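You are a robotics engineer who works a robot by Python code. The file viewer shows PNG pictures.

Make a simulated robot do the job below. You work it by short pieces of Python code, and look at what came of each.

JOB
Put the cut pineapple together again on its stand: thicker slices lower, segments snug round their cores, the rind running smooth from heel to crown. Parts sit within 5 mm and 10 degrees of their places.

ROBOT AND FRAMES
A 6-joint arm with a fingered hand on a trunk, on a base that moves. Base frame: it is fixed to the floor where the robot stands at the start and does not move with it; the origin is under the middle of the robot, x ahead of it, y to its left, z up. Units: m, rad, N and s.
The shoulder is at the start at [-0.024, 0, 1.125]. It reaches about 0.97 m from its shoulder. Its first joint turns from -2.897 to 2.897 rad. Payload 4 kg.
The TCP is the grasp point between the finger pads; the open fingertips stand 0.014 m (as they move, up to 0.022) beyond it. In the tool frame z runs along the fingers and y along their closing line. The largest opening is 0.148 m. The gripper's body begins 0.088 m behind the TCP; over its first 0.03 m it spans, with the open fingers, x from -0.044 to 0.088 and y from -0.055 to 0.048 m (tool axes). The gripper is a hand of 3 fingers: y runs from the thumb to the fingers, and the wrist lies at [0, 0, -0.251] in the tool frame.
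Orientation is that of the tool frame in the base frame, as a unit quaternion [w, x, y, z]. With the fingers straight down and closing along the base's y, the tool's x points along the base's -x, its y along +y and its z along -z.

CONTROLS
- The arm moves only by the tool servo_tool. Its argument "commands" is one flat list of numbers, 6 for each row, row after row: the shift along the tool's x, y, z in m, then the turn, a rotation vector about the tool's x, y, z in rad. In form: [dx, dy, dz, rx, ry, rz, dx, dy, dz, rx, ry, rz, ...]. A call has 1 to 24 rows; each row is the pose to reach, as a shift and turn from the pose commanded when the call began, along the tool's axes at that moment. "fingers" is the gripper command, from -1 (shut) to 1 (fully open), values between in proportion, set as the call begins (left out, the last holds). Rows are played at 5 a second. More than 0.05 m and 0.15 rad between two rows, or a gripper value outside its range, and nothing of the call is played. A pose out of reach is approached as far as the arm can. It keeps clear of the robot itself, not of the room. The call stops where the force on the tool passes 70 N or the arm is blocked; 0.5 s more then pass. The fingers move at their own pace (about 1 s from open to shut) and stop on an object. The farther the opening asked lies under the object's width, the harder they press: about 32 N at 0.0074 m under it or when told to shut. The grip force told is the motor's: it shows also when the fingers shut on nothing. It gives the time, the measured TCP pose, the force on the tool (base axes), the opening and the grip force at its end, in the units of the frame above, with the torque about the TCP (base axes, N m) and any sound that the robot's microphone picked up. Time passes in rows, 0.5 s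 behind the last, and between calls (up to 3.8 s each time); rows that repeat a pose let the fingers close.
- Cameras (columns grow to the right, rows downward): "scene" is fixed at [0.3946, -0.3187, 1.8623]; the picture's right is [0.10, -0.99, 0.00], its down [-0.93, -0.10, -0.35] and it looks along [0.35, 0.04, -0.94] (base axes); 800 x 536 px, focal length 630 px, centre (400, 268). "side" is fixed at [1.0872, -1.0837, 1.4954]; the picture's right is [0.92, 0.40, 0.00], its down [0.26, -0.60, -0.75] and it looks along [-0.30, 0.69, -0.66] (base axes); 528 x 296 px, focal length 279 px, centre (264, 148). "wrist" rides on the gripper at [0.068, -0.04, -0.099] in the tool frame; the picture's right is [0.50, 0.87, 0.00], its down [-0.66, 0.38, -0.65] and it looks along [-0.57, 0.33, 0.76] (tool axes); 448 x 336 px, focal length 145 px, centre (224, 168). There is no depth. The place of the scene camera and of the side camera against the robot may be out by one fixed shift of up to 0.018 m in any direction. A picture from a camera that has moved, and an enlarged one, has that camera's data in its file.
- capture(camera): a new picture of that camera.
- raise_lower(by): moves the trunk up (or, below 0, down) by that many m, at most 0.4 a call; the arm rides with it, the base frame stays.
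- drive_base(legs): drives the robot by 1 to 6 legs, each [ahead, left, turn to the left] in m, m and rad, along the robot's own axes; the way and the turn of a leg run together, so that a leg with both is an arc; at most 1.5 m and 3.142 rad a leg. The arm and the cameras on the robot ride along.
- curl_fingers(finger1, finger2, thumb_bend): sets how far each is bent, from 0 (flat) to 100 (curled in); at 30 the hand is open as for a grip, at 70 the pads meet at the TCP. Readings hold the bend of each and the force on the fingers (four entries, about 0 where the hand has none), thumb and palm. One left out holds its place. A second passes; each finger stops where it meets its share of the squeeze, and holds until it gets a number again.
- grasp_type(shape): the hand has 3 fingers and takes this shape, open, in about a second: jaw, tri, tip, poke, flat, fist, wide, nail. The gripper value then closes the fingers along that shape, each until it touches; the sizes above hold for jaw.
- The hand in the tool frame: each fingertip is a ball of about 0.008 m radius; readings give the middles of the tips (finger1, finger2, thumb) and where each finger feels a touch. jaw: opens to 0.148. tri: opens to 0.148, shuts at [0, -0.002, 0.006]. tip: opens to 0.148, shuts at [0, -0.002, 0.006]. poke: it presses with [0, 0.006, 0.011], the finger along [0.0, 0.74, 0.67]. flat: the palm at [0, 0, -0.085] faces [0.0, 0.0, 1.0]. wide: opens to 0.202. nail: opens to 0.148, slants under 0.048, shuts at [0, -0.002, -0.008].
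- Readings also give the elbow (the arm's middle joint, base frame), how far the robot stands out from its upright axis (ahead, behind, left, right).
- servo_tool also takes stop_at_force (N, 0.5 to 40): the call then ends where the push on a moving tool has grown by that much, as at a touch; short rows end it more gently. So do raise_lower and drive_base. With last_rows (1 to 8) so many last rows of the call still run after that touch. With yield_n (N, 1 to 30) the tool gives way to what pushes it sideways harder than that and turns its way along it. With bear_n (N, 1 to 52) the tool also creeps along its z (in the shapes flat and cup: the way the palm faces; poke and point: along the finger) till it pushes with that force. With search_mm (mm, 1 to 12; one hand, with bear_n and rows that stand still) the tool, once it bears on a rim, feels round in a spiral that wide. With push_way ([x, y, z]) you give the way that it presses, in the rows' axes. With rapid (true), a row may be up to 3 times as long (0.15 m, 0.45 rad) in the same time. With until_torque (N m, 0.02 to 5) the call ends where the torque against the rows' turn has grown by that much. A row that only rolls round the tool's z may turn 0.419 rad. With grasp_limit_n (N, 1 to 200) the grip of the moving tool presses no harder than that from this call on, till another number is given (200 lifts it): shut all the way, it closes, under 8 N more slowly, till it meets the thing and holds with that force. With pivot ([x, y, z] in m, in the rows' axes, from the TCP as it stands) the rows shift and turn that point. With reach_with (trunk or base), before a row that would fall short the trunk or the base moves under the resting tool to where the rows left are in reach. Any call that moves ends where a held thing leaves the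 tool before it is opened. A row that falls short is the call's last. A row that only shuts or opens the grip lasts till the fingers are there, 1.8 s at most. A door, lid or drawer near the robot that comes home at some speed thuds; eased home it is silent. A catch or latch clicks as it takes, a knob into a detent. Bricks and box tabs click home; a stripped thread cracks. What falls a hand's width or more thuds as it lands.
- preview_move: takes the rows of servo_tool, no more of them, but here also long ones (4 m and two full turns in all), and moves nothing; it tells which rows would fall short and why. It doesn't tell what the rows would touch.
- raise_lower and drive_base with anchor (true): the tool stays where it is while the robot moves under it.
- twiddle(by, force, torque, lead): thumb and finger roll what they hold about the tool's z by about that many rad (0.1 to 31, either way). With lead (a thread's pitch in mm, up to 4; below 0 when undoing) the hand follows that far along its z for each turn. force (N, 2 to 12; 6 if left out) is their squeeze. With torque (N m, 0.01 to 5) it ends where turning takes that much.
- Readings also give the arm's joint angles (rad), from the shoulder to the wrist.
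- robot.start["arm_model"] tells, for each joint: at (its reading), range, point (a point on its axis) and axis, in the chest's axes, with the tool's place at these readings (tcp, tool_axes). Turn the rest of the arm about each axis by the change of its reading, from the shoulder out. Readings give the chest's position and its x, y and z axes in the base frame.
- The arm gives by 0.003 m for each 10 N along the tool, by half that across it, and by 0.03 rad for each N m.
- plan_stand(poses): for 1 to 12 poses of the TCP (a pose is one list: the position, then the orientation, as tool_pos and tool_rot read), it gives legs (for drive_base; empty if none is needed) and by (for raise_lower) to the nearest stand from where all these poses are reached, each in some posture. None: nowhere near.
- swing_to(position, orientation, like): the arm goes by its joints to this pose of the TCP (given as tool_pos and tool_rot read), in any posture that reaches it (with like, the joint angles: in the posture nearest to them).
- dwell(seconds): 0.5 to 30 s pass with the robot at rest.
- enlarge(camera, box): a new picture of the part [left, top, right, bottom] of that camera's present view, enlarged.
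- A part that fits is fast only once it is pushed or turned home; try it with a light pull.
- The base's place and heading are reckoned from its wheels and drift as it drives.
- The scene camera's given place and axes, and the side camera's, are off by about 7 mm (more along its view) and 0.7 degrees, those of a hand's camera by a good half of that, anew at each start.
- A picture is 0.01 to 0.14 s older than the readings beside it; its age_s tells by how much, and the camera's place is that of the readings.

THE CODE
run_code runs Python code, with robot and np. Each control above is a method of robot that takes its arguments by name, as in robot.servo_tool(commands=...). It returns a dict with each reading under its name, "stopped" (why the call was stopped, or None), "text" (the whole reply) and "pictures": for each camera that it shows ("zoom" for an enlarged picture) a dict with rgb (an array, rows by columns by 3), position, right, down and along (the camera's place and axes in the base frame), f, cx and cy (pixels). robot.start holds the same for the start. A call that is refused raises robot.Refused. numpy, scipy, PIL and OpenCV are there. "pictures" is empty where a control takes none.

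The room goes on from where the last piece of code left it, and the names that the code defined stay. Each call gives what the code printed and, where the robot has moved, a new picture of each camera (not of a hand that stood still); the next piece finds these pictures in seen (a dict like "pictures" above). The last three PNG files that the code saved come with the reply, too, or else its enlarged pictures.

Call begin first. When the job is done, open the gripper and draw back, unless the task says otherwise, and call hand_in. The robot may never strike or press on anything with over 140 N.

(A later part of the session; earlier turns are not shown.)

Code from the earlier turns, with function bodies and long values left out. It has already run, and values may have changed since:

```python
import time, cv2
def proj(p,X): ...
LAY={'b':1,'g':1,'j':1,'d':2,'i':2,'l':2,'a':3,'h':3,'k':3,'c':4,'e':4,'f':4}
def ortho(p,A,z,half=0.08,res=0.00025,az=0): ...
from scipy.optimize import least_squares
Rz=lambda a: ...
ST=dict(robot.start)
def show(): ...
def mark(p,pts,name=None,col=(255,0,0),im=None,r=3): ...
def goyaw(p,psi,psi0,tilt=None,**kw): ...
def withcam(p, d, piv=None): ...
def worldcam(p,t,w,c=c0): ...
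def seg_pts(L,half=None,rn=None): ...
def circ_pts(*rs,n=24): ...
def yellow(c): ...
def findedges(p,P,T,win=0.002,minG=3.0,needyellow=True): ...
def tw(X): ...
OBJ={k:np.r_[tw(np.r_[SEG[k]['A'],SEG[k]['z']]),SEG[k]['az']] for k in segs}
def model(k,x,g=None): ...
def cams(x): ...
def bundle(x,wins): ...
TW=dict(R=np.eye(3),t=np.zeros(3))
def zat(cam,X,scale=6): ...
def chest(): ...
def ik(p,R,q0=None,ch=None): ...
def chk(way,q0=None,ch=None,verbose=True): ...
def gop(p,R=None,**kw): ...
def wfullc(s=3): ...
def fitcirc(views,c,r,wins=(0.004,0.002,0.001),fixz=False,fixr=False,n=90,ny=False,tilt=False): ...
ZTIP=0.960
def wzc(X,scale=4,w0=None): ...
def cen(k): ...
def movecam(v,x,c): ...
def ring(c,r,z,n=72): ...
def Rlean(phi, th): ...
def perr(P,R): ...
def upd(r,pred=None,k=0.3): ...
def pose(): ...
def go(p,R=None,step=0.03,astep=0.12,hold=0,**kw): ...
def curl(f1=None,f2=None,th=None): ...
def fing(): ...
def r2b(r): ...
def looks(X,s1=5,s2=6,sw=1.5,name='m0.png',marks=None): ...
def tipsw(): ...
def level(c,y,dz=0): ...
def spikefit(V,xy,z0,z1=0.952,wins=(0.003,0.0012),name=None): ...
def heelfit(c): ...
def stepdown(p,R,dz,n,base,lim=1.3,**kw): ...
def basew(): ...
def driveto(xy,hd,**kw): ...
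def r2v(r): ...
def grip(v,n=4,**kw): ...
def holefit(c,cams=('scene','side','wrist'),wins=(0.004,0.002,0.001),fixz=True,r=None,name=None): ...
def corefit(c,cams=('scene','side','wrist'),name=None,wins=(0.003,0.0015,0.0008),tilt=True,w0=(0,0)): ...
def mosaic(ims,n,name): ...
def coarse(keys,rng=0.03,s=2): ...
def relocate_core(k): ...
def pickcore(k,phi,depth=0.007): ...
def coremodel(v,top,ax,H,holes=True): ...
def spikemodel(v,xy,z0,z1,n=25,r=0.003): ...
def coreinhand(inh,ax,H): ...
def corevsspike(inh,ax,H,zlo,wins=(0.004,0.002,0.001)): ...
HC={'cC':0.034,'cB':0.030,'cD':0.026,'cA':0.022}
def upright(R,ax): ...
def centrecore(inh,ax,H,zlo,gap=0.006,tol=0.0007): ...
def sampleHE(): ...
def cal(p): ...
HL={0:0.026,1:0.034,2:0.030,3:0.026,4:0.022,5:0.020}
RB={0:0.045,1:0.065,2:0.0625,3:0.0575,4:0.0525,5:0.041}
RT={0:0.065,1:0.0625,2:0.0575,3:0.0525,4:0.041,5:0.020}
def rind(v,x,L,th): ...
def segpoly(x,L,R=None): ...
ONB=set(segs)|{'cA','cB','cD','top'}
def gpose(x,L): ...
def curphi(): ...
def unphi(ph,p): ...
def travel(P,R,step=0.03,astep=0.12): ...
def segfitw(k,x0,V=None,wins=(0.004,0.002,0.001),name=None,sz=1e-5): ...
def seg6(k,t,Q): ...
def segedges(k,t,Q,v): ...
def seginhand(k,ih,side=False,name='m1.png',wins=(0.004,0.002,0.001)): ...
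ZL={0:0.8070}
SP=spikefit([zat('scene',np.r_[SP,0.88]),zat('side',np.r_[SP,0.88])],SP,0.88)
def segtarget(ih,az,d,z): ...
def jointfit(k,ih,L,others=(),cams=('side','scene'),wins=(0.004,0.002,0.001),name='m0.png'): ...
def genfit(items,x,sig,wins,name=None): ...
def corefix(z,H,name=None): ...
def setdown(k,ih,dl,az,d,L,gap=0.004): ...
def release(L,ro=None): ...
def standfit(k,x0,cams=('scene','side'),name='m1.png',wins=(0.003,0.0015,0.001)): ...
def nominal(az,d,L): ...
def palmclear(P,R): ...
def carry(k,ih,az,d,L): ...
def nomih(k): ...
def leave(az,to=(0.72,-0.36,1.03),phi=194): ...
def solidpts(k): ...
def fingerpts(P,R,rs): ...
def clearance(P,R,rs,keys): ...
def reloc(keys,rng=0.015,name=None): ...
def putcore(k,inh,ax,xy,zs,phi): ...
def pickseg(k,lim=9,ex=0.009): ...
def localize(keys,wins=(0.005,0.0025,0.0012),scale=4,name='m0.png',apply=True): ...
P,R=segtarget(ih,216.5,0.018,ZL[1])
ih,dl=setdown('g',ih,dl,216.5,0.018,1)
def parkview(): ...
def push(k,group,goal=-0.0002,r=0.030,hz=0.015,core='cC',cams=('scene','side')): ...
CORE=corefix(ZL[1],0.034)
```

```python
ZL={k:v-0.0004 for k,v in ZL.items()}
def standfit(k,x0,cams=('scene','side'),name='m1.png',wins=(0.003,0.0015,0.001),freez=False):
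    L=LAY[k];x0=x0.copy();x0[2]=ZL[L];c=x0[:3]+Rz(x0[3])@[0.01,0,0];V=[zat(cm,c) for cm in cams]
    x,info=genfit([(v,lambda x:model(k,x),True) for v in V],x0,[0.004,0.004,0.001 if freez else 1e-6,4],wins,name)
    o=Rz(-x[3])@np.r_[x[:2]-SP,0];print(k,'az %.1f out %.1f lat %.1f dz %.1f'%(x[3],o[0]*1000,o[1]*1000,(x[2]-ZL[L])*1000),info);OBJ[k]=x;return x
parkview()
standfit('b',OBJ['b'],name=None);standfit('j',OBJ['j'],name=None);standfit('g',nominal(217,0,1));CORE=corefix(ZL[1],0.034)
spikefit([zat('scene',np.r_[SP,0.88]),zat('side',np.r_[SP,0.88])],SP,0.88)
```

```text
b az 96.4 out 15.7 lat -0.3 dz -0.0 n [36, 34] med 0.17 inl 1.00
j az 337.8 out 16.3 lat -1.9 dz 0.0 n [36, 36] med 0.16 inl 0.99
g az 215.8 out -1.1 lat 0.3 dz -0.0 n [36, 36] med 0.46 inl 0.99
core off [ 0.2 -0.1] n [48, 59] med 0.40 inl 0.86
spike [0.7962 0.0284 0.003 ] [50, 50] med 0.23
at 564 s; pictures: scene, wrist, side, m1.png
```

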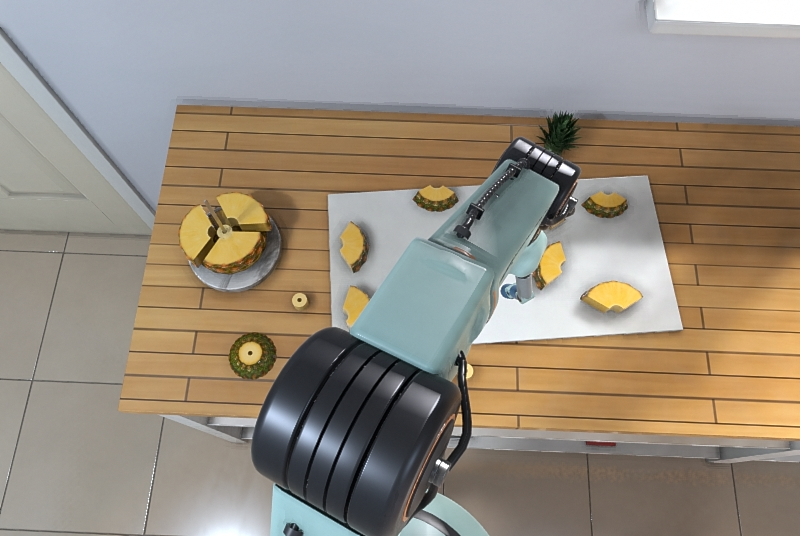

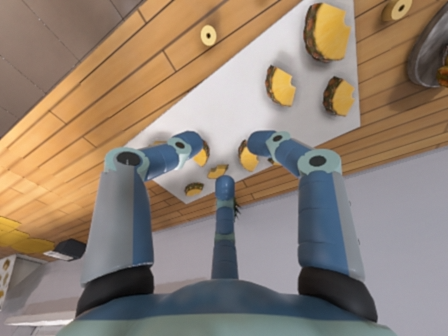

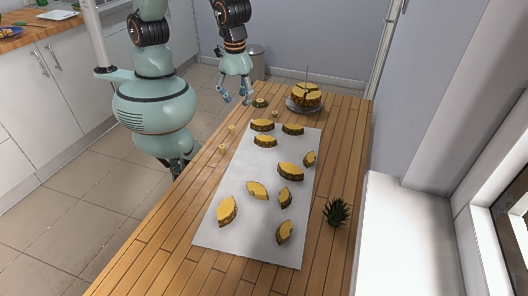

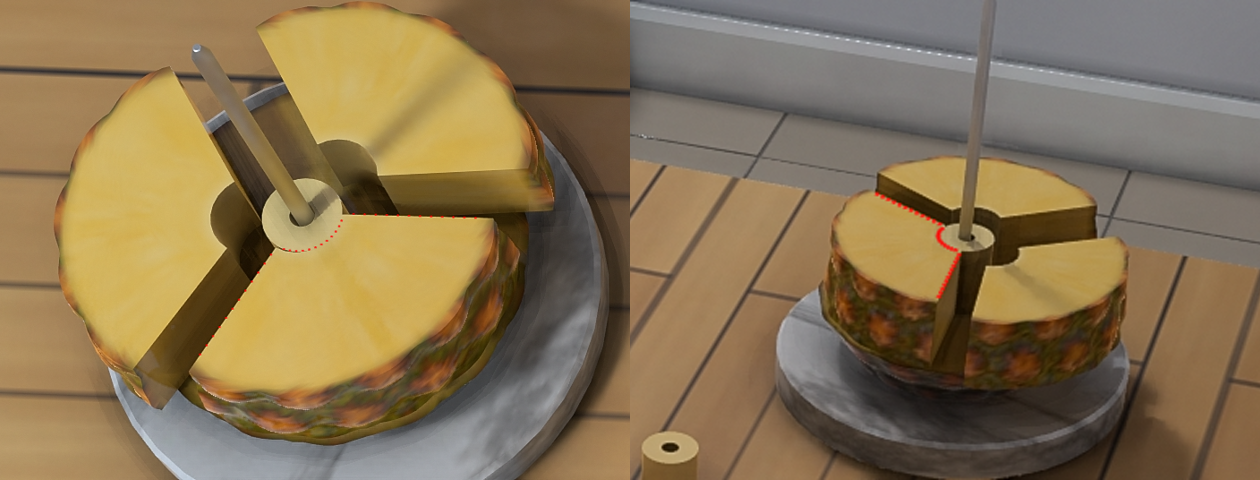

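```python
def standfit(k,x0,cams=('scene','side'),name='m1.png',wins=(0.003,0.0015,0.001),freez=False):
    L=LAY[k];x0=x0.copy();x0[2]=ZL[L];c=x0[:3]+Rz(x0[3])@[0.01,0,0];V=[zat(cm,c) for cm in cams]
    n=36 if np.linalg.norm(x0[:2]-SP)>0.004 else 24
    def fn(x):
        P,T=model(k,x);return P[:n],T[:n]
    V2=[v for v in V if len(findedges(v,*fn(x0),win=wins[0],minG=2.0)[0])>=0.45*n] or V
    if n==24:wins=(0.0015,0.001,0.0007)
    x,info=genfit([(v,fn,True) for v in V2],x0,[0.004,0.004,0.001 if freez else 1e-6,4],wins,name)
    o=Rz(-x[3])@np.r_[x[:2]-SP,0];print(k,'az %.1f out %.1f lat %.1f dz %.1f'%(x[3],o[0]*1000,o[1]*1000,(x[2]-ZL[L])*1000),info);OBJ[k]=x;return x
push('j','bjg');parkview()
standfit('b',OBJ['b'],name=None);standfit('g',OBJ['g'],name=None);standfit('j',OBJ['j']);
```

```text
r [30.1 29.8 29.7] z [6.2 6.4 5.5] bend [58.0, 58.0, 58.0] ff [0.0, 0.0, 0.0, 0.0, 0.1, 0.0] gf 0.1 F [-0.6, -0.1, -0.3] T [0.0, 0.0, 0.02] {}
loc [-0.0007  0.0008  0.     -0.0021] {'b': 29, 'j': 22, 'g': 5, 'cC': 22} med 0.10 inl 0.97
j az 337.9 out 16.2 lat -1.6 dz -0.0 n [28] med 0.09 inl 1.00
  F [-0.06, -0.03, 0.05] [0.3, 0.1, 0.0, 0.0, 0.0, 0.0]
j az 337.7 out 7.8 lat 0.1 dz 0.0 n [21] med 0.06 inl 1.00
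  F [0.15, -0.09, 0.01] [0.1, 0.3, 0.1, 0.0, 0.0, 0.0]
j az 337.5 out 2.2 lat -0.5 dz -0.0 n [18] med 0.07 inl 1.00
  F [0.43, -0.21, -0.38] [0.1, 0.2, 0.0, 0.0, 0.0, 0.0]
j az 337.3 out -0.3 lat 0.6 dz 0.0 n [18] med 0.08 inl 0.94
b az 96.4 out 15.7 lat -0.3 dz -0.0 n [36, 34] med 0.14 inl 1.00
g az 216.4 out -0.7 lat -0.7 dz 0.0 n [24, 24] med 0.23 inl 1.00
j az 338.0 out -0.3 lat -1.2 dz 0.0 n [18, 24] med 0.29 inl 0.95
at 587 s; pictures: scene, wrist, side, m2.png, m1.png
```

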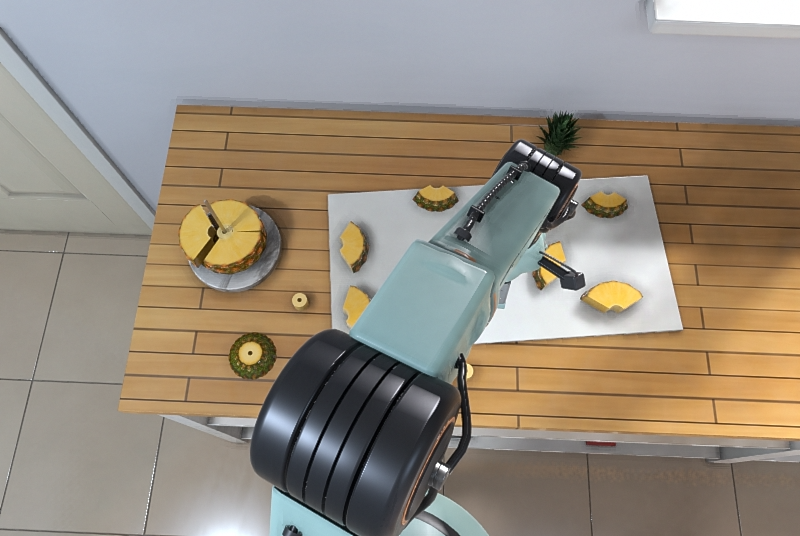

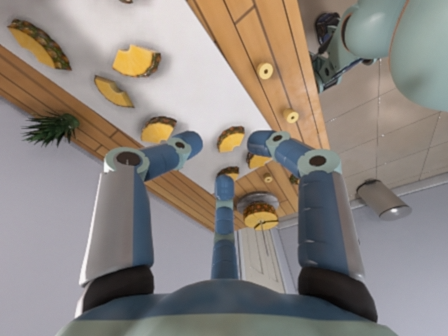

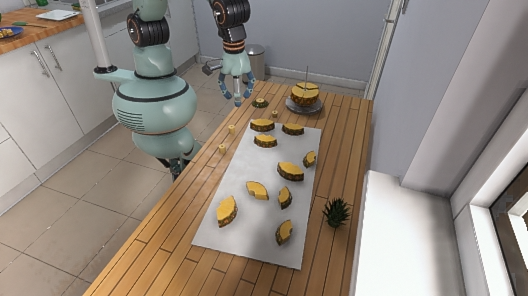

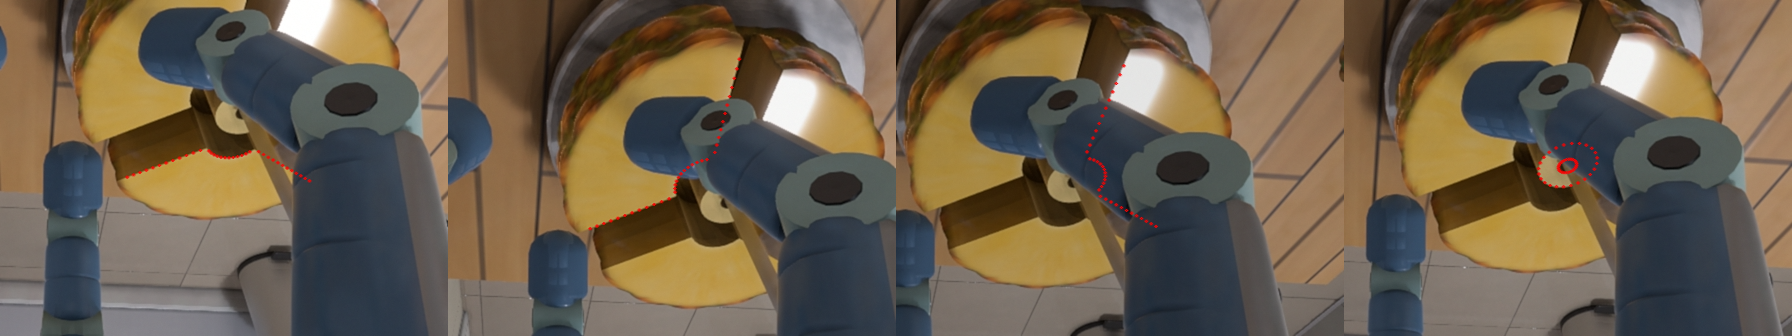

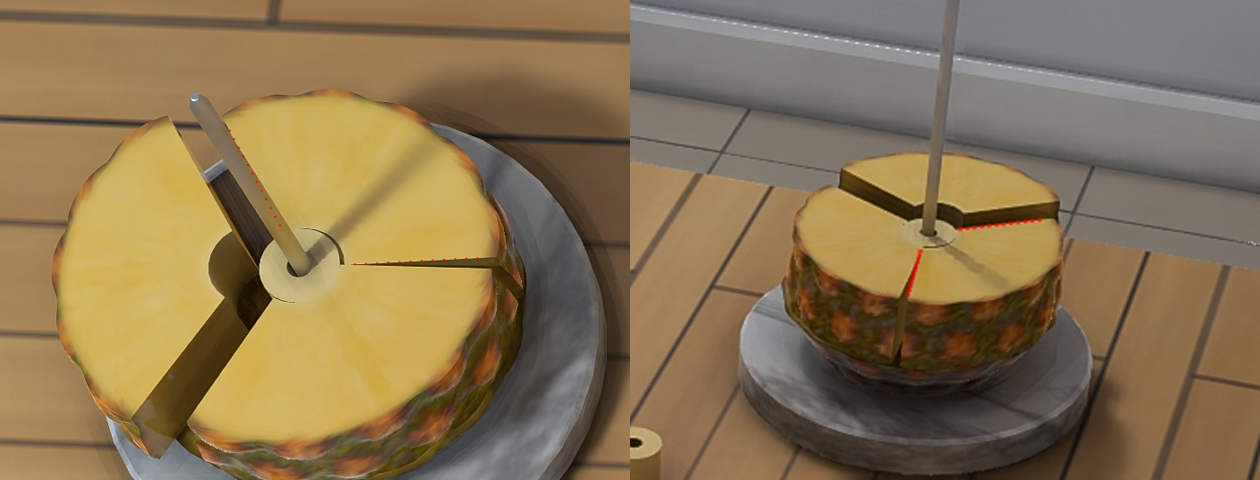

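```python
def slicecheck(keys,L):
    for k in keys:standfit(k,OBJ[k],name=None)
    V=[zat('scene',np.r_[SP,ZL[L]]),zat('side',np.r_[SP,ZL[L]-0.01])]
    o=ortho(V[0],SP,ZL[L],0.075,0.00025)
    cv2.circle(o,(300,300),int(RT[L]/0.00025),(255,0,0),1,cv2.LINE_AA)
    mosaic([o,cv2.resize(V[1]['rgb'][:,100:428],None,fx=600/296,fy=600/296,interpolation=cv2.INTER_CUBIC)],2,'m0.png')
CORE=corefix(ZL[1],0.034)
push('b','bjg');parkview();slicecheck('bjg',1)
```

```text
core off [-0.4 -0. ] n [45, 59] med 0.45 inl 0.84
  r [30.1 30.4 29.7] z [6.2 6.1 5.5] bend [58.0, 58.0, 58.0] ff [0.0, 0.0, 0.0, 0.0, 0.0, 0.0] gf 0.0 F [0.0, -0.4, -0.2] T [-0.01, 0.01, 0.02] {}
loc [-0.0001 -0.0016  0.      0.    ] {'b': 21, 'j': 5, 'g': 18, 'cC': 16} med 0.29 inl 0.93
b az 96.4 out 15.7 lat -0.3 dz -0.0 n [36, 34] med 0.14 inl 0.99
  F [0.14, 0.32, -0.13] [0.2, 0.1, 0.0, 0.0, 0.0, 0.0]
b az 96.9 out 8.3 lat -1.4 dz 0.0 n [36, 36] med 0.25 inl 0.90
  F [0.19, 0.52, 0.07] [0.4, 0.3, 0.1, 0.1, 0.0, 0.0]
b az 97.4 out 0.6 lat -1.0 dz -0.0 n [20, 24] med 0.72 inl 0.93
  F [0.33, 0.48, -0.08] [0.4, 0.0, 0.1, 0.0, 0.1, 0.0]
b az 97.6 out 0.1 lat -0.9 dz -0.0 n [19, 24] med 0.65 inl 0.88
b az 97.5 out 0.2 lat -0.7 dz 0.0 n [17, 23] med 0.51 inl 0.97
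j az 338.2 out -0.1 lat -1.9 dz -0.0 n [21, 24] med 0.30 inl 0.91
g az 216.2 out -0.6 lat -0.4 dz -0.0 n [24, 24] med 0.27 inl 0.98
at 612 s; pictures: scene, wrist, side, m2.png, m1.png, m0.png
```

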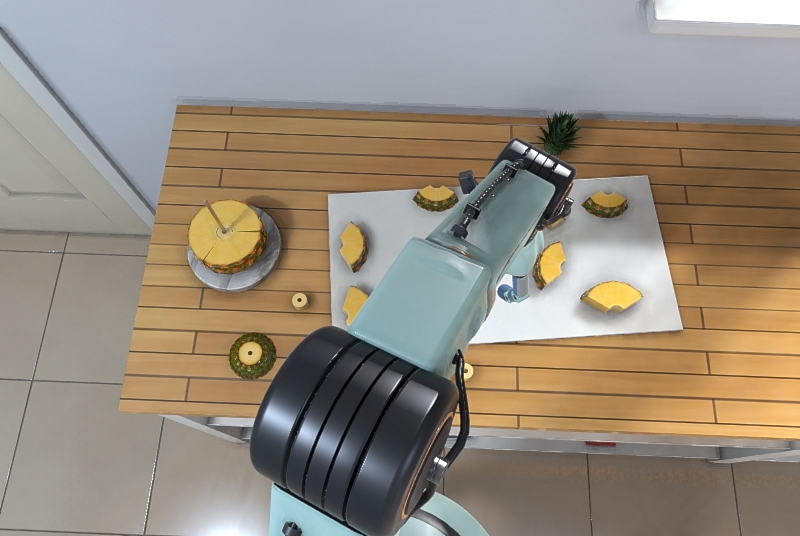

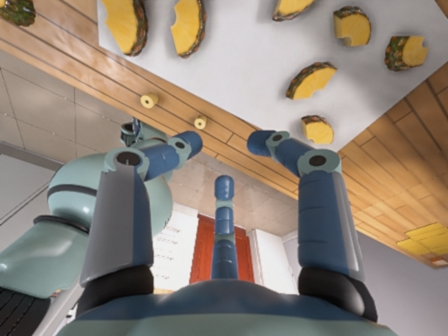

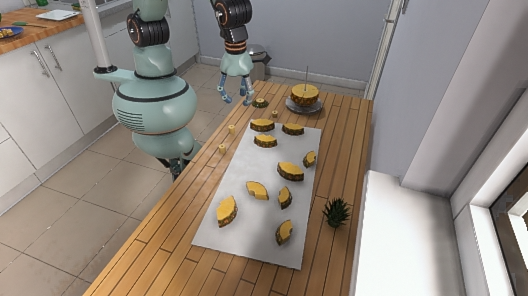

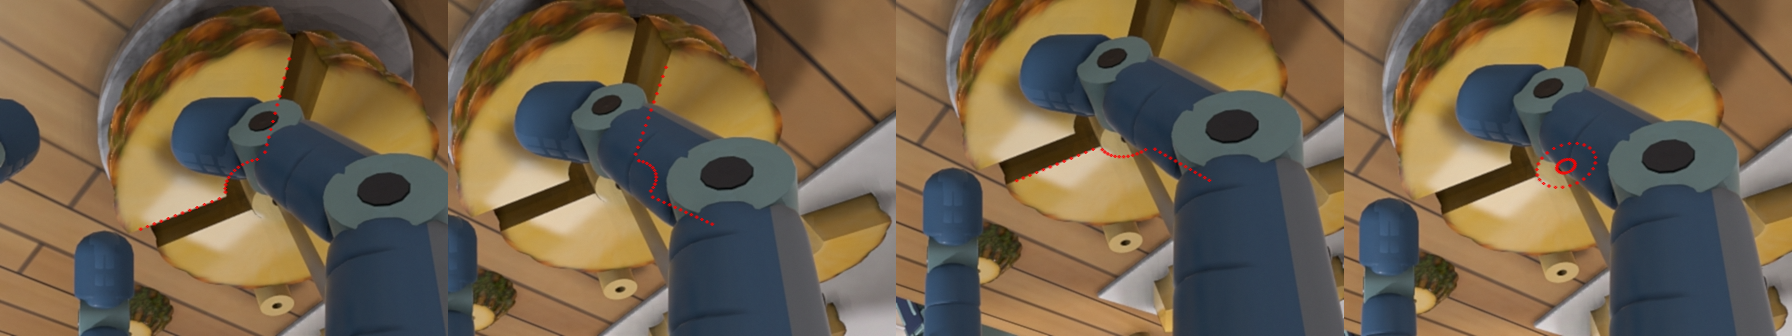

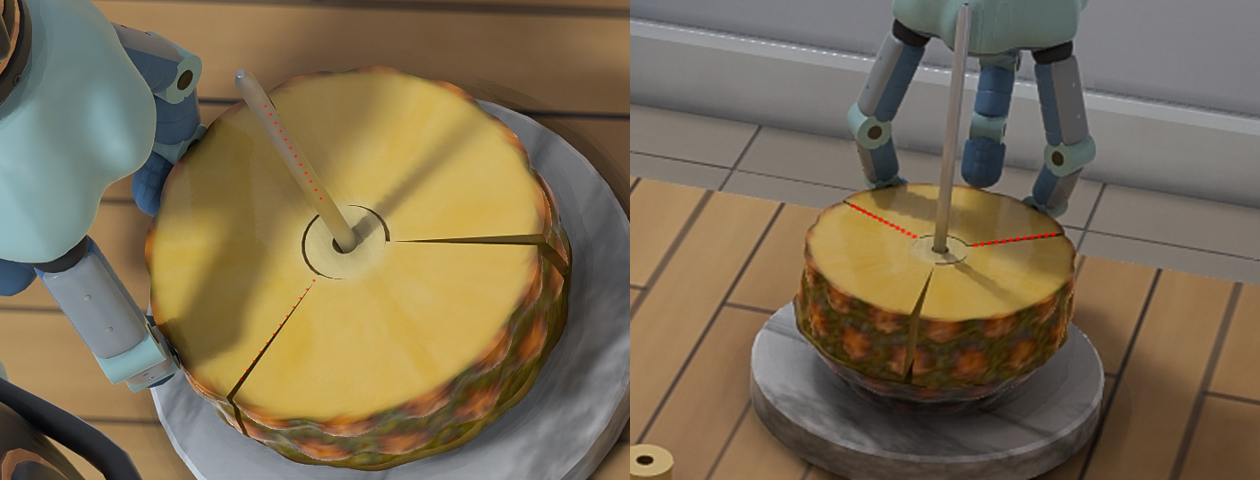

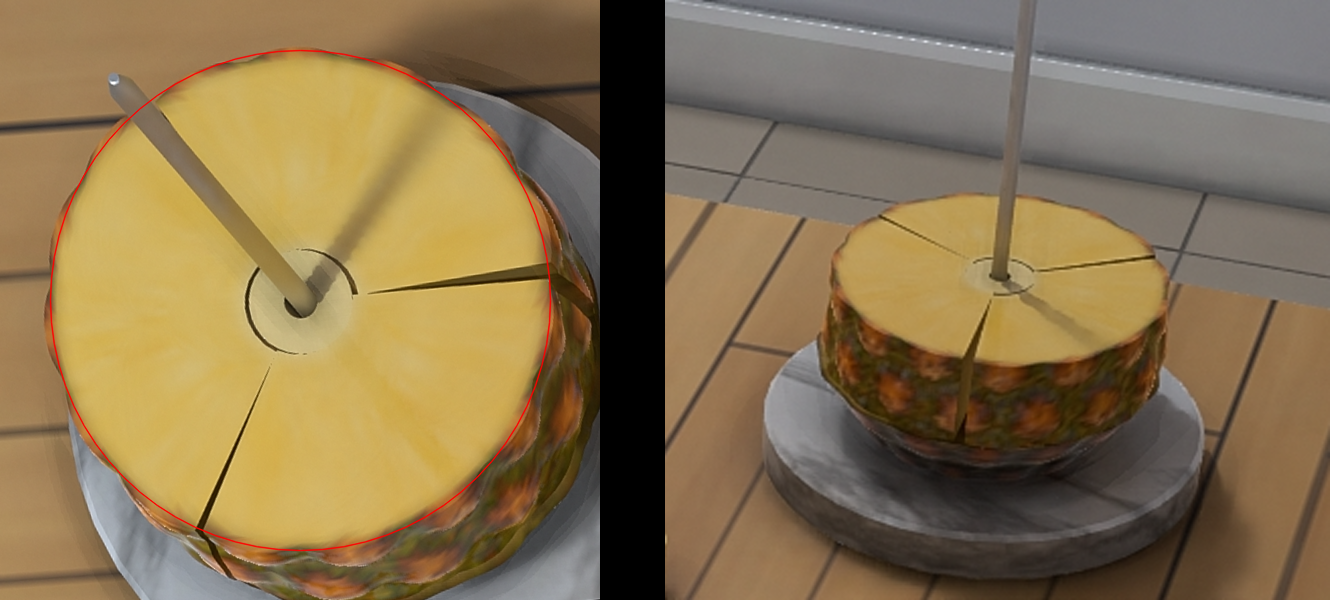

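```python
def pickcore(k,phi,depth=0.007):
    R=Rlean(phi,0)[0];c=OBJ[k][:3].copy()
    travel(np.r_[c[:2],0.90],R);grip(r2v(0.028),2)
    gop(c+[0,0,0.04],R,step=0.025)
    c2=holefit(c,('wrist',),wins=(0.006,0.003,0.0015,0.001));print('diff',c2-c);assert np.linalg.norm(c2-c)<0.006
    P=c2+[0,0,0.006-depth]
    go(P+[0,0,0.018],R,step=0.01);c3=holefit(c2,('wrist',));P=c3+[0,0,0.006-depth]
    go(P,R,step=0.004,stop_at_force=3);assert not ST['stopped']
    grip(r2v(0.0235),4,grasp_limit_n=6);grip(r2v(0.016),6,grasp_limit_n=6)
    go(P+[0,0,0.008],R,step=0.003);ONB.discard(k)
    return coreinhand(np.array([0,0,0.006-depth]),np.array([0,0,-1.]),HC[k])
def overspike(k,inh,ax,zlo):
    H=HC[k];go(pose()[0]+[0,0,0.07],step=0.02)
    R=upright(Rlean(225,0)[0],ax);travel([0.66,-0.36,1.03],R)
    s=spikefit([zat('scene',np.r_[SP,0.90]),zat('side',np.r_[SP,0.90])],SP,zlo);assert np.linalg.norm(s-SP)<0.002
    gop(np.r_[SP,ZTIP+0.02+H]-R@inh,R,step=0.02)
    return centrecore(inh,ax,H,zlo)
inh,ax=pickcore('cB',225,0.0055)
inh,ax,d,bot=overspike('cB',inh,ax,0.87)
```

```text
r [27.5 26.8 27.3] z [6.3 6.2 5.7] bend [59.0, 60.0, 59.0] ff [0.1, 0.1, 0.0, 0.0, 0.1, 0.0] gf 0.0 F [0.1, 0.0, 0.2] T [0.01, -0.01, 0.02] {}
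hole [ 0.5834 -0.2918  0.7914] [36] 0.06
diff [-0.0032 -0.0009  0.    ]
hole [ 0.5847 -0.2925  0.7914] [36] 0.08
  r [22.8 22.9 24. ] z [6.  5.9 6.2] bend [62.0, 62.0, 62.0] ff [0.0, 0.0, 0.0, 0.0, 0.0, 0.0] gf 0.0 F [-0.7, 0.3, 0.6] T [-0.01, 0.01, 0.04] {}
  r [18.8 17.7 18.4] z [4.5 6.1 6.2] bend [64.0, 65.0, 64.0] ff [3.2, 3.8, 0.1, 0.0, 3.8, 0.0] gf 4.3 F [0.2, 0.1, 0.0] T [0.02, -0.04, 0.0] {'touch': [[0.0108, 0.0074, 0.0057], [-0.0112, 0.0065, 0.0063], [-0.0006, -0.0122, 0.0058]]}
inhand [-0.0002 -0.0002  0.0016] [-0.0165 -0.0238 -0.9996] n [62] med 0.30 inl 0.98
spike [0.7961 0.0284 0.003 ] [50, 50] med 0.22
inhand [0.0001 0.0001 0.0018] [ 0.0036 -0.002  -1.    ] n [67] med 0.28 inl 1.00
delta [-0.0003  0.0013  0.0003 -0.    ] n [44, 50, 50] med 0.16 inl 0.97 bottom off mm [-2.1  1. ] z 0.9806 axis [0.0016 0.0248 0.9997]
inhand [0.0002 0.0001 0.0018] [ 0.0042 -0.0017 -1.    ] n [67] med 0.27 inl 0.99
delta [ 0.0002  0.002   0.0002 -0.0001] n [44, 49, 50] med 0.17 inl 0.94 bottom off mm [0.4 0.1] z 0.9661 axis [0.     0.0065 1.    ]
at 635 s; pictures: scene, wrist, side, m1.png, m0.png
```

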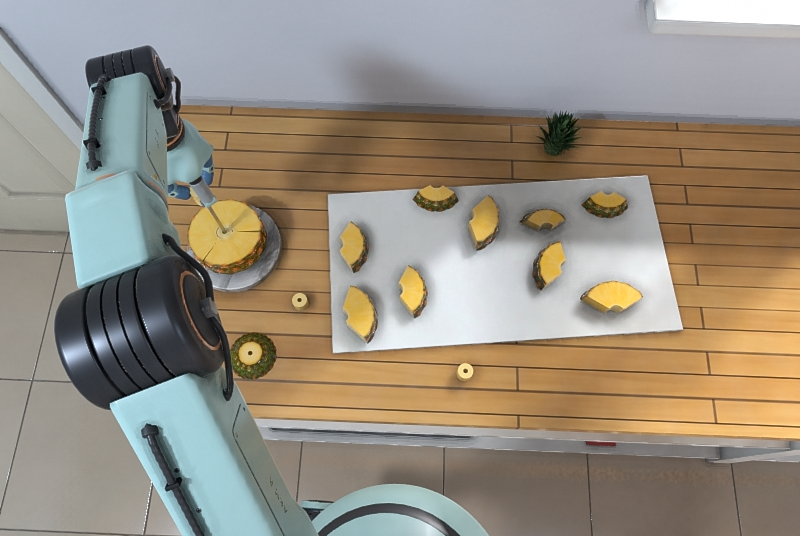

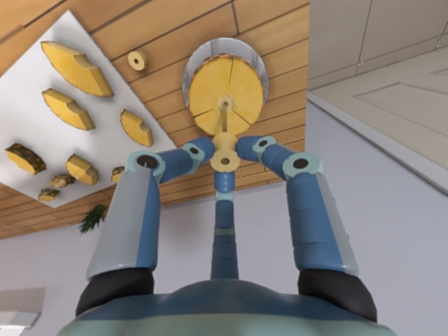

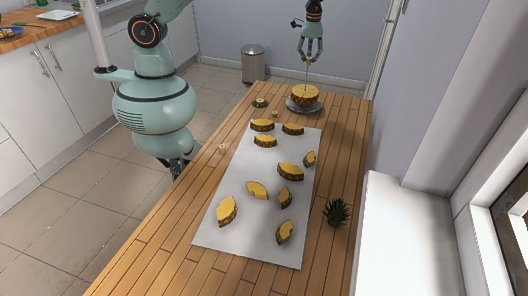

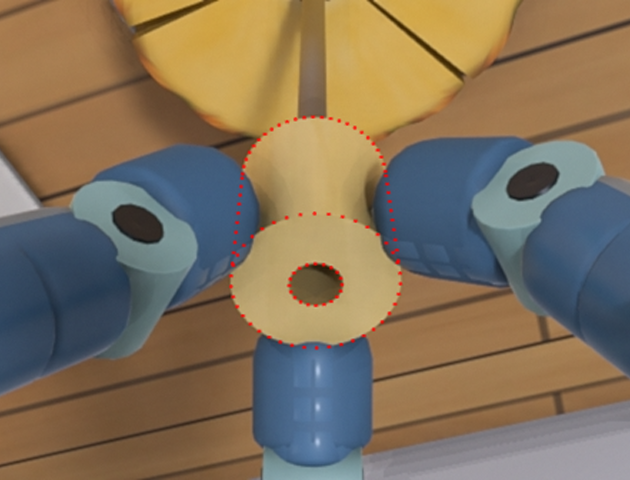

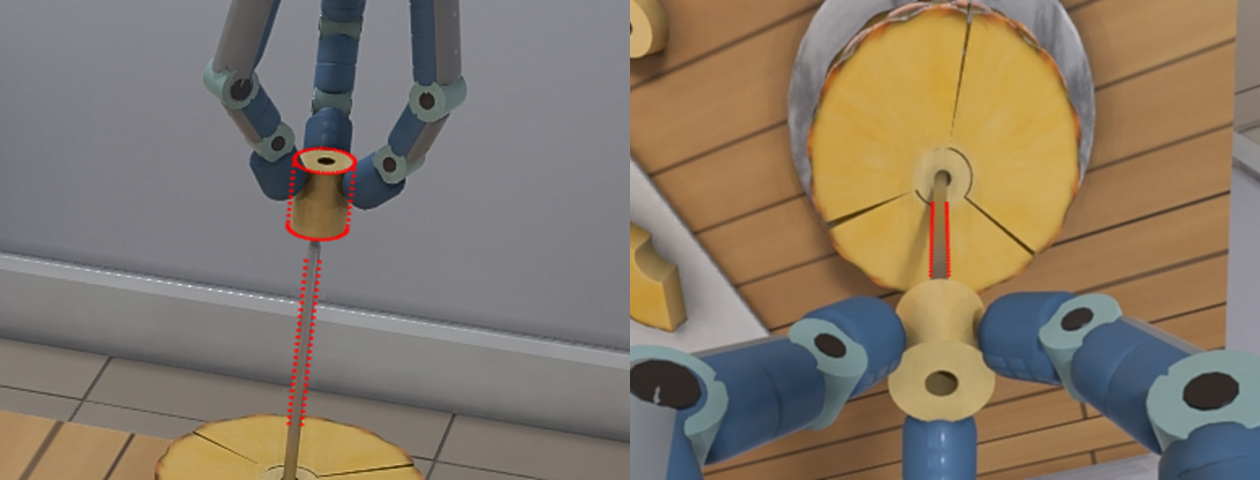

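```python
def threadcore(k,inh,L):
    H=HC[k];p,R=pose();F0=np.array([0,0,-0.15])
    assert stepdown(p,R,0.004,4,F0,lim=1.3)
    zc=ZL[L]+inh[2];zend=max(0.879,zc+0.003);p,R=pose()
    n=max(1,int((p[2]-zend)/0.012));assert stepdown(p,R,(p[2]-zend)/n,n,F0,lim=2.0)
    if zend>0.8795:stepdown(pose()[0],R,0.001,7,F0,lim=0.9)
    print('bottom gap',pose()[0][2]-zc)
    grip(r2v(0.027),5);p,R=pose();go(np.r_[p[:2],1.02],R,step=0.015)
threadcore('cB',inh,2);parkview();CORE=corefix(ZL[2],0.030,'m1.png')
```

```text
1 z 0.9938 dF [0.2 0.1 0.2] [3.3, 4.2, 0.0, 0.1, 3.4, 0.1]
2 z 0.9894 dF [-0.4 -0.1  0.2] [3.3, 4.2, 0.0, 0.0, 3.5, 0.0]
3 z 0.9858 dF [ 0.1 -0.2  0.1] [3.3, 4.4, 0.0, 0.0, 3.9, 0.0]
4 z 0.9816 dF [-0.6  0.2 -0.1] [3.5, 4.5, 0.0, 0.0, 4.4, 0.0]
1 z 0.9692 dF [-1.2 -0.4  0.6] [3.5, 4.4, 0.1, 0.0, 4.4, 0.0]
2 z 0.9562 dF [-0.8 -0.8  0.3] [3.3, 4.4, 0.0, 0.0, 4.6, 0.0]
3 z 0.9431 dF [ 0.  -0.3  0.2] [3.4, 4.5, 0.0, 0.1, 4.0, 0.0]
4 z 0.9301 dF [-1.5 -0.2  0.4] [3.6, 3.9, 0.0, 0.0, 4.3, 0.0]
5 z 0.9174 dF [-0.7 -0.4  0.3] [3.5, 3.9, 0.0, 0.0, 4.2, 0.0]
6 z 0.9044 dF [-0.1 -0.2  0. ] [3.5, 4.1, 0.0, 0.1, 3.8, 0.0]
7 z 0.8920 dF [-2.4  0.5  0.6] [5.0, 5.0, 0.0, 0.0, 6.0, 0.1]
Traceback (most recent call last):
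  File "code79", line 10, in <module>
    threadcore('cB',inh,2);parkview();CORE=corefix(ZL[2],0.030,'m1.png')
    ~~~~~~~~~~^^^^^^^^^^^^
  File "code79", line 6, in threadcore
    n=max(1,int((p[2]-zend)/0.012));assert stepdown(p,R,(p[2]-zend)/n,n,F0,lim=2.0)
                                           ~~~~~~~~^^^^^^^^^^^^^^^^^^^^^^^^^^^^^^^^
AssertionError
at 653 s; pictures: scene, wrist, side
```

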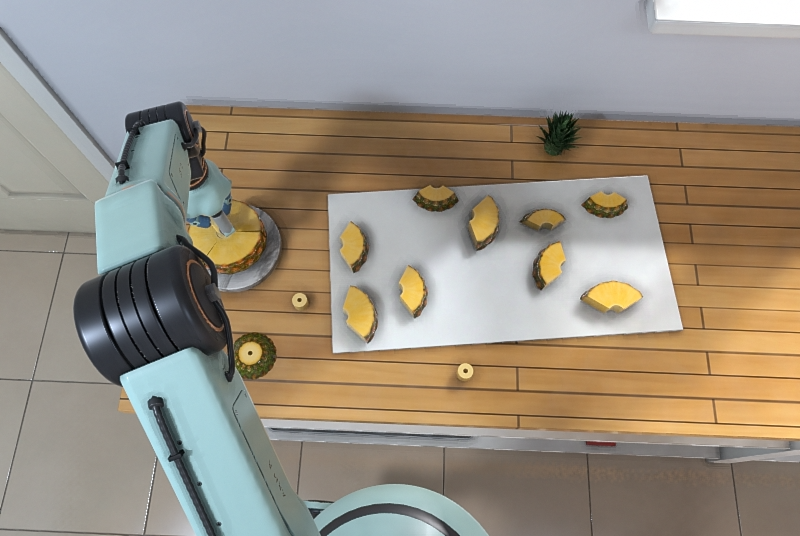

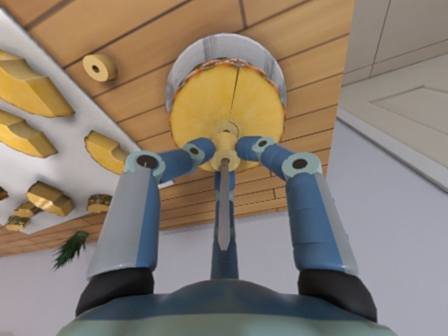

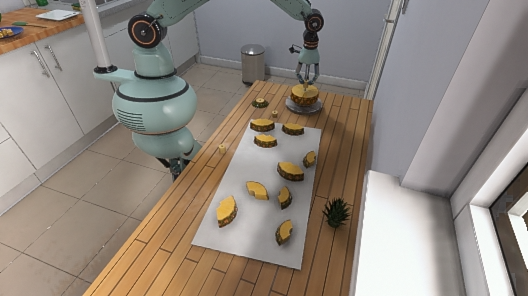

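```python
ih=pickseg('l')
ih,dl=carry('l',ih,97,0.017,2)
```

```text
STOPPED: stopped in row 3: the held thing left the tool; the commanded pose is now the measured one
Traceback (most recent call last):
  File "code80", line 2, in <module>
    ih=pickseg('l')
  File "code70", line 13, in pickseg
    travel(np.r_[P[:2],max(0.88,min(pose()[0][2],1.0))],R)
    ~~~~~~^^^^^^^^^^^^^^^^^^^^^^^^^^^^^^^^^^^^^^^^^^^^^^^^
  File "code61", line 37, in travel
    r=go(p,Q,step=step,astep=astep);assert not r['stopped']
                                           ^^^^^^^^^^^^^^^^
AssertionError
at 654 s; pictures: scene, wrist, side
```

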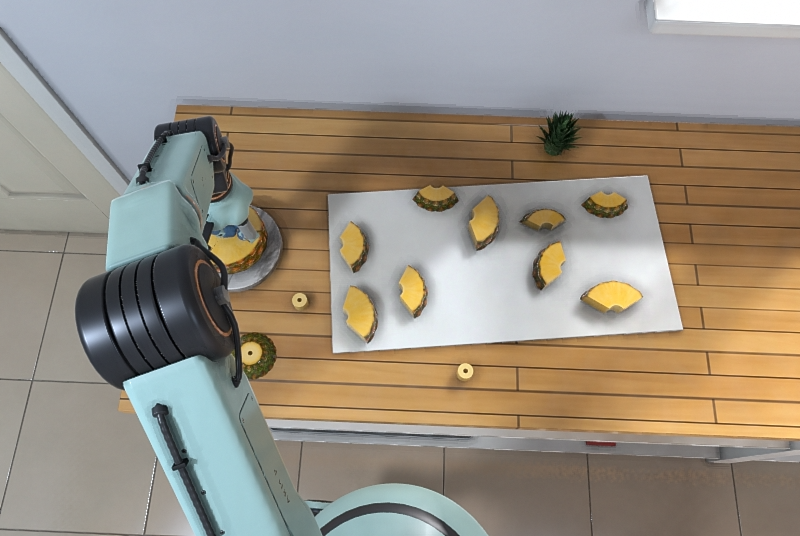

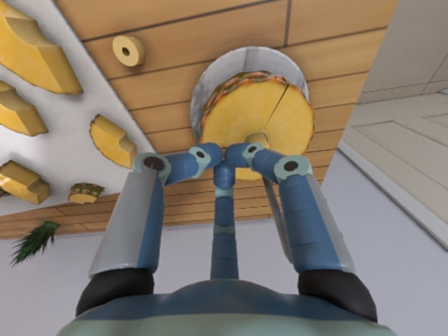

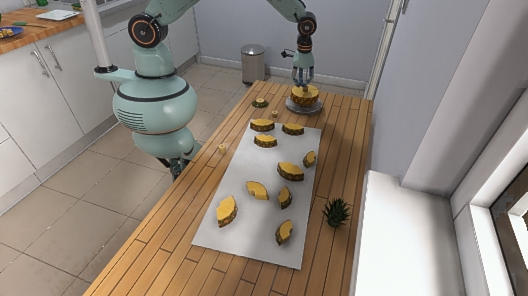

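```python
show();fing();print(ST['text']);p,R=pose();print('spike in tool',R.T@(np.r_[SP,p[2]]-p),R.T@(np.r_[SP,ZTIP]-p))
looks(np.r_[SP,0.88],5,6,2);
```

```text
t 654.0 p [ 0.7838 -0.0089  0.8897] z [-0.0026  0.005  -1.    ] y [0.5743 0.8187 0.0026] F [0.2, 0.2, -0.1] w 0.0164 gf 5.9 bend [71.0, 71.0, 66.0] q [1.232, 0.827, 0.0, 1.405, 0.175, 0.871, -0.646]
  r [ 9.2  8.  10.8] z [2.1 1.7 3.4] bend [71.0, 71.0, 66.0] ff [0.0, 0.1, 0.0, 0.1, 0.1, 0.0] gf 5.9 F [0.2, 0.2, -0.1] T [-0.01, 0.0, 0.01] {}
time_s: 654.0
tool_pos: [0.7856, -0.002, 0.8897]
tool_rot: [-0.002, 0.299, 0.954, 0.002]
wrist_force: [0.2, 0.2, -0.1]
ft_torque: [-0.01, 0.0, 0.01]
width: 0.0164
gripper_force: 5.9
shape: jaw
bend: [71.0, 71.0, 66.0]
finger forces: [0.0, 0.1, 0.0, 0.1, 0.1, 0.0]
fingertips: [[0.0084, 0.0038, 0.0021], [-0.0067, 0.0043, 0.0017], [-0.0003, -0.0108, 0.0034]]
joint angles: [1.232, 0.827, 0.0, 1.405, 0.175, 0.871, -0.646]
elbow: [0.5135, -0.1024, 1.3351]
joints allow a turn about the tool's z of: [3.665, -2.269]
trunk travel left (down, up): [-0.274, 0.043]
robot x, y, heading: [0.2394, -0.2305, 1.661]
stands out: [0.26, 0.278, 0.357, 0.621]
chest position: [0.2445, -0.2835, 1.1283]
chest axes: [[-0.0877, 0.9871, -0.1343], [-0.9961, -0.0884, 0.0005], [-0.0113, 0.1338, 0.9909]]
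stopped in row 3: the held thing left the tool; the commanded pose is now the measured one
spike in tool [0.0116 0.0378 0.0002] [ 0.0119  0.038  -0.0701]
at 654 s; pictures: m0.png
```

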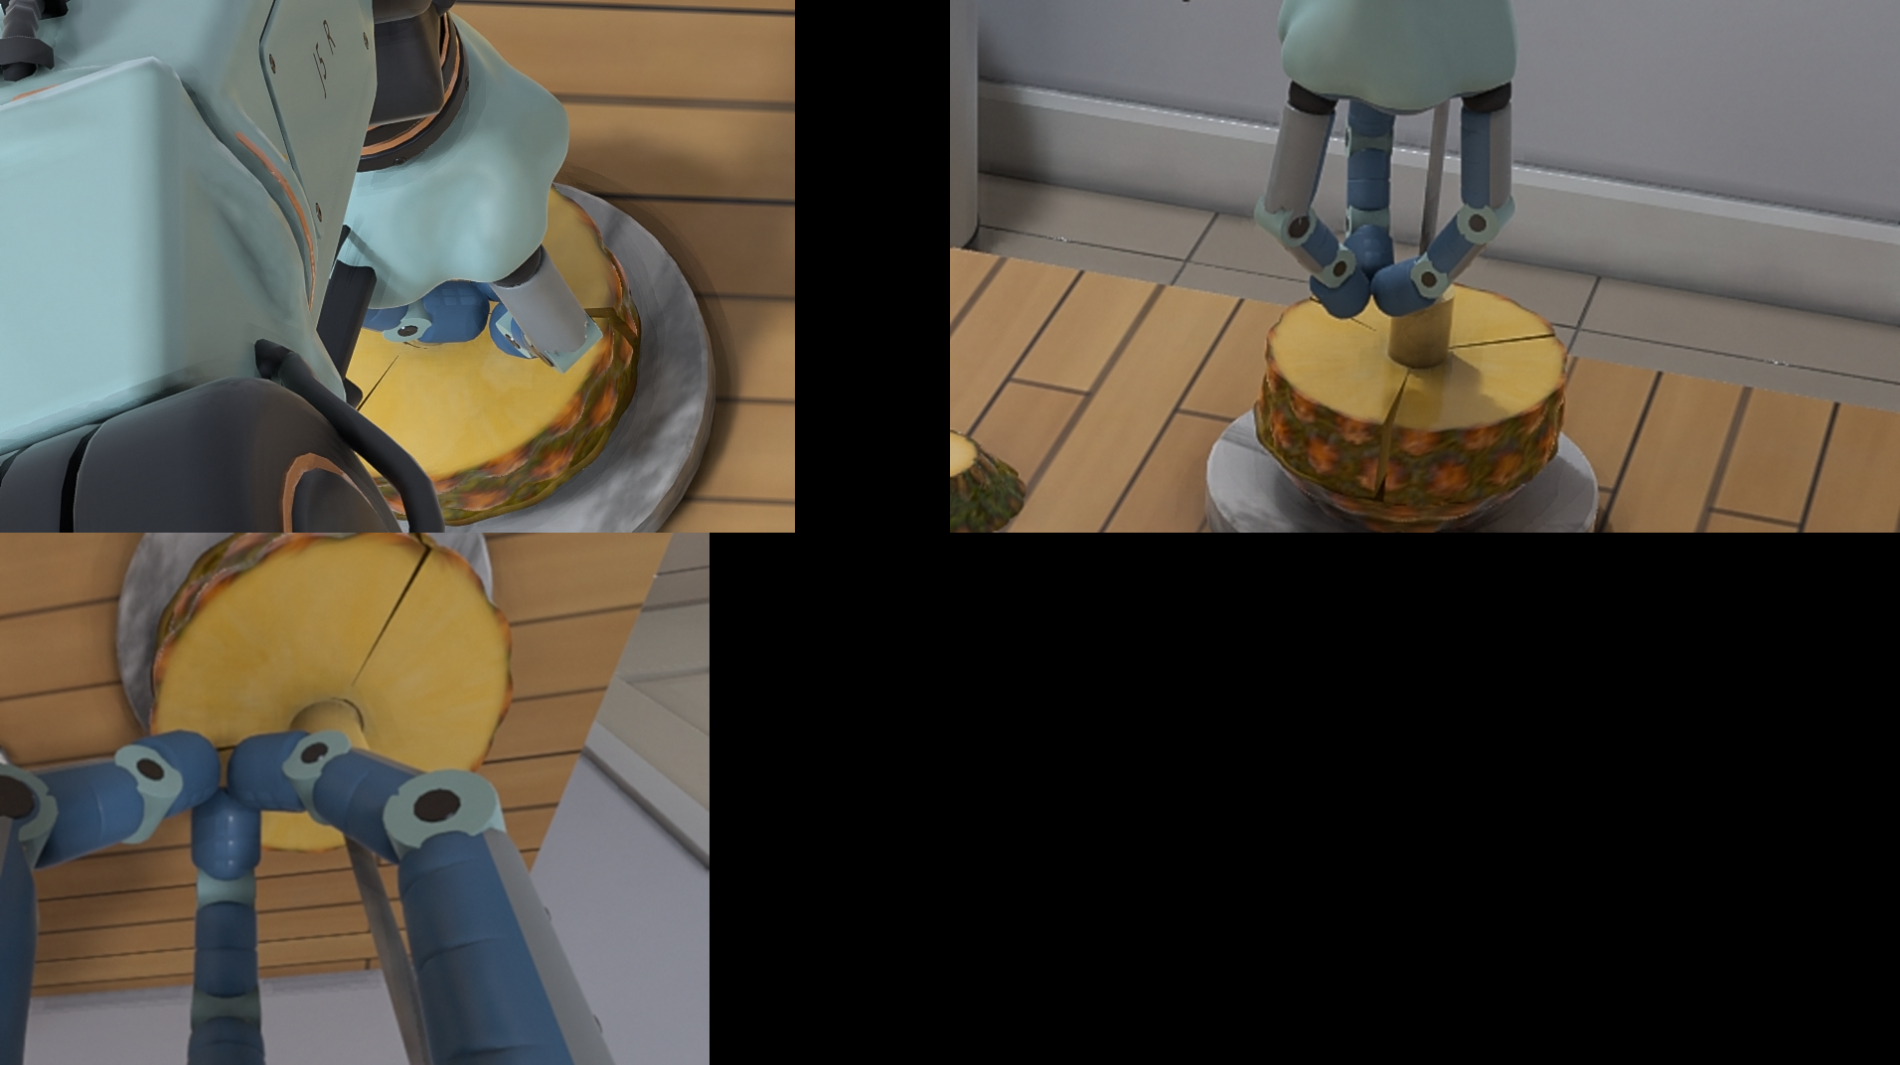

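```python
import inspect
p,R=pose()
print(p)
r=go(np.array([p[0],p[1],1.02]),R,step=0.015,stop_at_force=4)
show(r)
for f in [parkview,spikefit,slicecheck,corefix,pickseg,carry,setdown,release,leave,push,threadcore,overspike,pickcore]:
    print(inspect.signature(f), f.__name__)
```

```text
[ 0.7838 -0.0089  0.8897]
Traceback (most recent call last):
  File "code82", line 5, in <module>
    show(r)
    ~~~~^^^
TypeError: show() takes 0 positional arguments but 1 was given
at 660 s; pictures: scene, wrist, side
```

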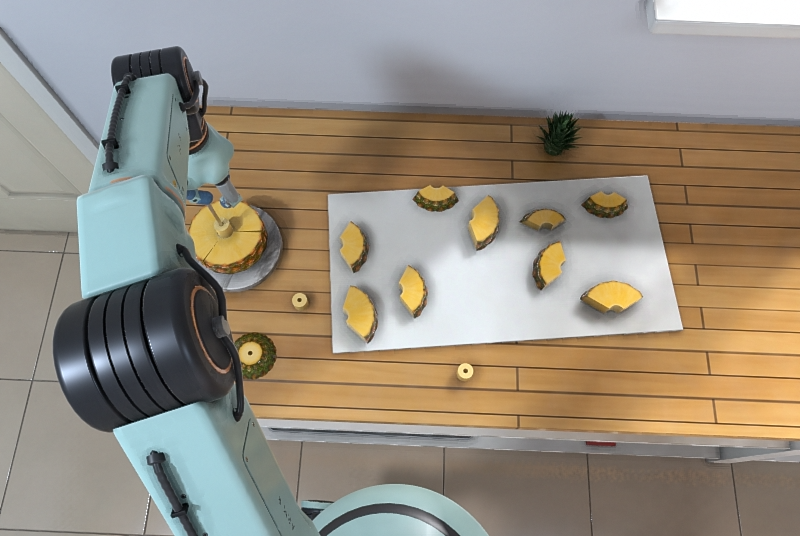

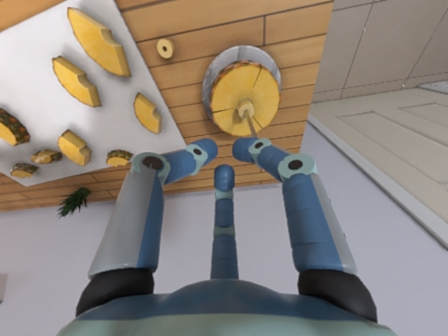

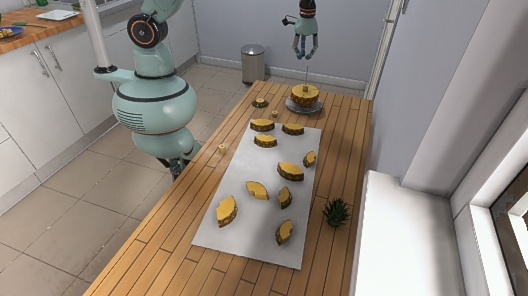

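```python
show()
```

```text
t 659.7 p [ 0.782  -0.0121  1.0208] z [-0.0001  0.0063 -1.    ] y [0.5742 0.8187 0.0051] F [0.1, 1.2, 0.5] w 0.0146 gf 0.0 bend [66.0, 66.0, 66.0] q [1.264, 0.656, 0.0, 1.318, 0.15, 1.129, -0.628]
zoom (cam, box, name)
ray (p, u, v)
tri (*obs)
onz (p, u, v, z)
proj (p, X)
zat (cam, X, scale=6)
crop (p, X, w, h, s=1)
mosaic (ims, n, name)
segfit (P)
unwrap (p, A, z, th, rr)
ortho (p, A, z, half=0.08, res=0.00025, az=0)
least_squares (fun, x0, jac='2-point', bounds=(-inf, inf), method='trf', ftol=1e-08, xtol=1e-08, gtol=1e-08, x_scale=None, loss='linear', f_scale=1.0, diff_step=None, tr_solver=None, tr_options=None, jac_sparsity=None, max_nfev=None, verbose=0, args=(), kwargs=None, callback=None, workers=None)
q2R (q)
R2q (R)
rv (v)
Rz (a)
Ry (a)
Rx (a)
fk (q, cp, cA)
upd (r, pred=None, k=0.3)
pose ()
show ()
mkrows (way, step=0.03, astep=0.12)
rel (rows, p0, R0)
go (p, R=None, step=0.03, astep=0.12, hold=0, **kw)
prev (p, R)
gray (a)
ncam (p, X)
camT (p)
match (p, i, X, win=0.02)
wz (X, w0=None, scale=6)
wfull (s=3)
mark (p, pts, name=None, col=(255, 0, 0), im=None, r=3)
goyaw (p, psi, psi0, tilt=None, **kw)
map_coordinates (input, coordinates, output=None, order=3, mode='constant', cval=0.0, prefilter=True)
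gaussian_filter1d (input, sigma, axis=-1, order=0, output=None, mode='reflect', cval=0.0, truncate=4.0, *, radius=None)
withcam (p, d, piv=None)
worldcam (p, t, w, c=array([ 0.75, -0.4 ,  0.78]))
seg_pts (L, half=None, rn=None)
circ_pts (*rs, n=24)
yellow (c)
findedges (p, P, T, win=0.002, minG=3.0, needyellow=True)
tw (X)
model (k, x, g=None)
cams (x)
bundle (x, wins)
cal (p)
chest ()
ik (p, R, q0=None, ch=None)
chk (way, q0=None, ch=None, verbose=True)
gop (p, R=None, **kw)
wfullc (s=3)
fitcirc (views, c, r, wins=(0.004, 0.002, 0.001), fixz=False, fixr=False, n=90, ny=False, tilt=False)
wzc (X, scale=4, w0=None)
cen (k)
movecam (v, x, c)
localize (keys, wins=(0.005, 0.0025, 0.0012), scale=4, name='m0.png', apply=True)
ring (c, r, z, n=72)
Rlean (phi, th)
perr (P, R)
curl (f1=None, f2=None, th=None)
fing ()
r2b (r)
looks (X, s1=5, s2=6, sw=1.5, name='m0.png', marks=None)
tipsw ()
heelfit (c)
level (c, y, dz=0)
spikefit (V, xy, z0, z1=0.952, wins=(0.003, 0.0012), name=None)
stepdown (p, R, dz, n, base, lim=1.3, **kw)
basew ()
driveto (xy, hd, **kw)
r2v (r)
grip (v, n=4, **kw)
holefit (c, cams=('scene', 'side', 'wrist'), wins=(0.004, 0.002, 0.001), fixz=True, r=None, name=None)
corefit (c, cams=('scene', 'side', 'wrist'), name=None, wins=(0.003, 0.0015, 0.0008), tilt=True, w0=(0, 0))
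coarse (keys, rng=0.03, s=2)
relocate_core (k)
pickcore (k, phi, depth=0.007)
coremodel (v, top, ax, H, holes=True)
spikemodel (v, xy, z0, z1, n=25, r=0.003)
genfit (items, x, sig, wins, name=None)
coreinhand (inh, ax, H)
corevsspike (inh, ax, H, zlo, wins=(0.004, 0.002, 0.001))
upright (R, ax)
centrecore (inh, ax, H, zlo, gap=0.006, tol=0.0007)
sampleHE ()
rind (v, x, L, th)
segpoly (x, L, R=None)
clearance (P, R, rs, keys)
gpose (x, L)
curphi ()
unphi (ph, p)
travel (P, R, step=0.03, astep=0.12)
segfitw (k, x0, V=None, wins=(0.004, 0.002, 0.001), name=None, sz=1e-05)
seg6 (k, t, Q)
segedges (k, t, Q, v)
seginhand (k, ih, side=False, name='m1.png', wins=(0.004, 0.002, 0.001))
pickseg (k, lim=9, ex=0.009)
corefix (z, H, name=None)
segtarget (ih, az, d, z)
jointfit (k, ih, L, others=(), cams=('side', 'scene'), wins=(0.004, 0.002, 0.001), name='m0.png')
setdown (k, ih, dl, az, d, L, gap=0.004)
release (L, ro=None)
standfit (k, x0, cams=('scene', 'side'), name='m1.png', wins=(0.003, 0.0015, 0.001), freez=False)
nominal (az, d, L)
palmclear (P, R)
carry (k, ih, az, d, L)
nomih (k)
leave (az, to=(0.72, -0.36, 1.03), phi=194)
solidpts (k)
fingerpts (P, R, rs)
cdist (XA, XB, metric='euclidean', *, out=None, **kwargs)
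reloc (keys, rng=0.015, name=None)
putcore (k, inh, ax, xy, zs, phi)
parkview ()
push (k, group, goal=-0.0002, r=0.03, hz=0.015, core='cC', cams=('scene', 'side'))
slicecheck (keys, L)
overspike (k, inh, ax, zlo)
at 660 s; pictures: none, as the robot has not moved
```

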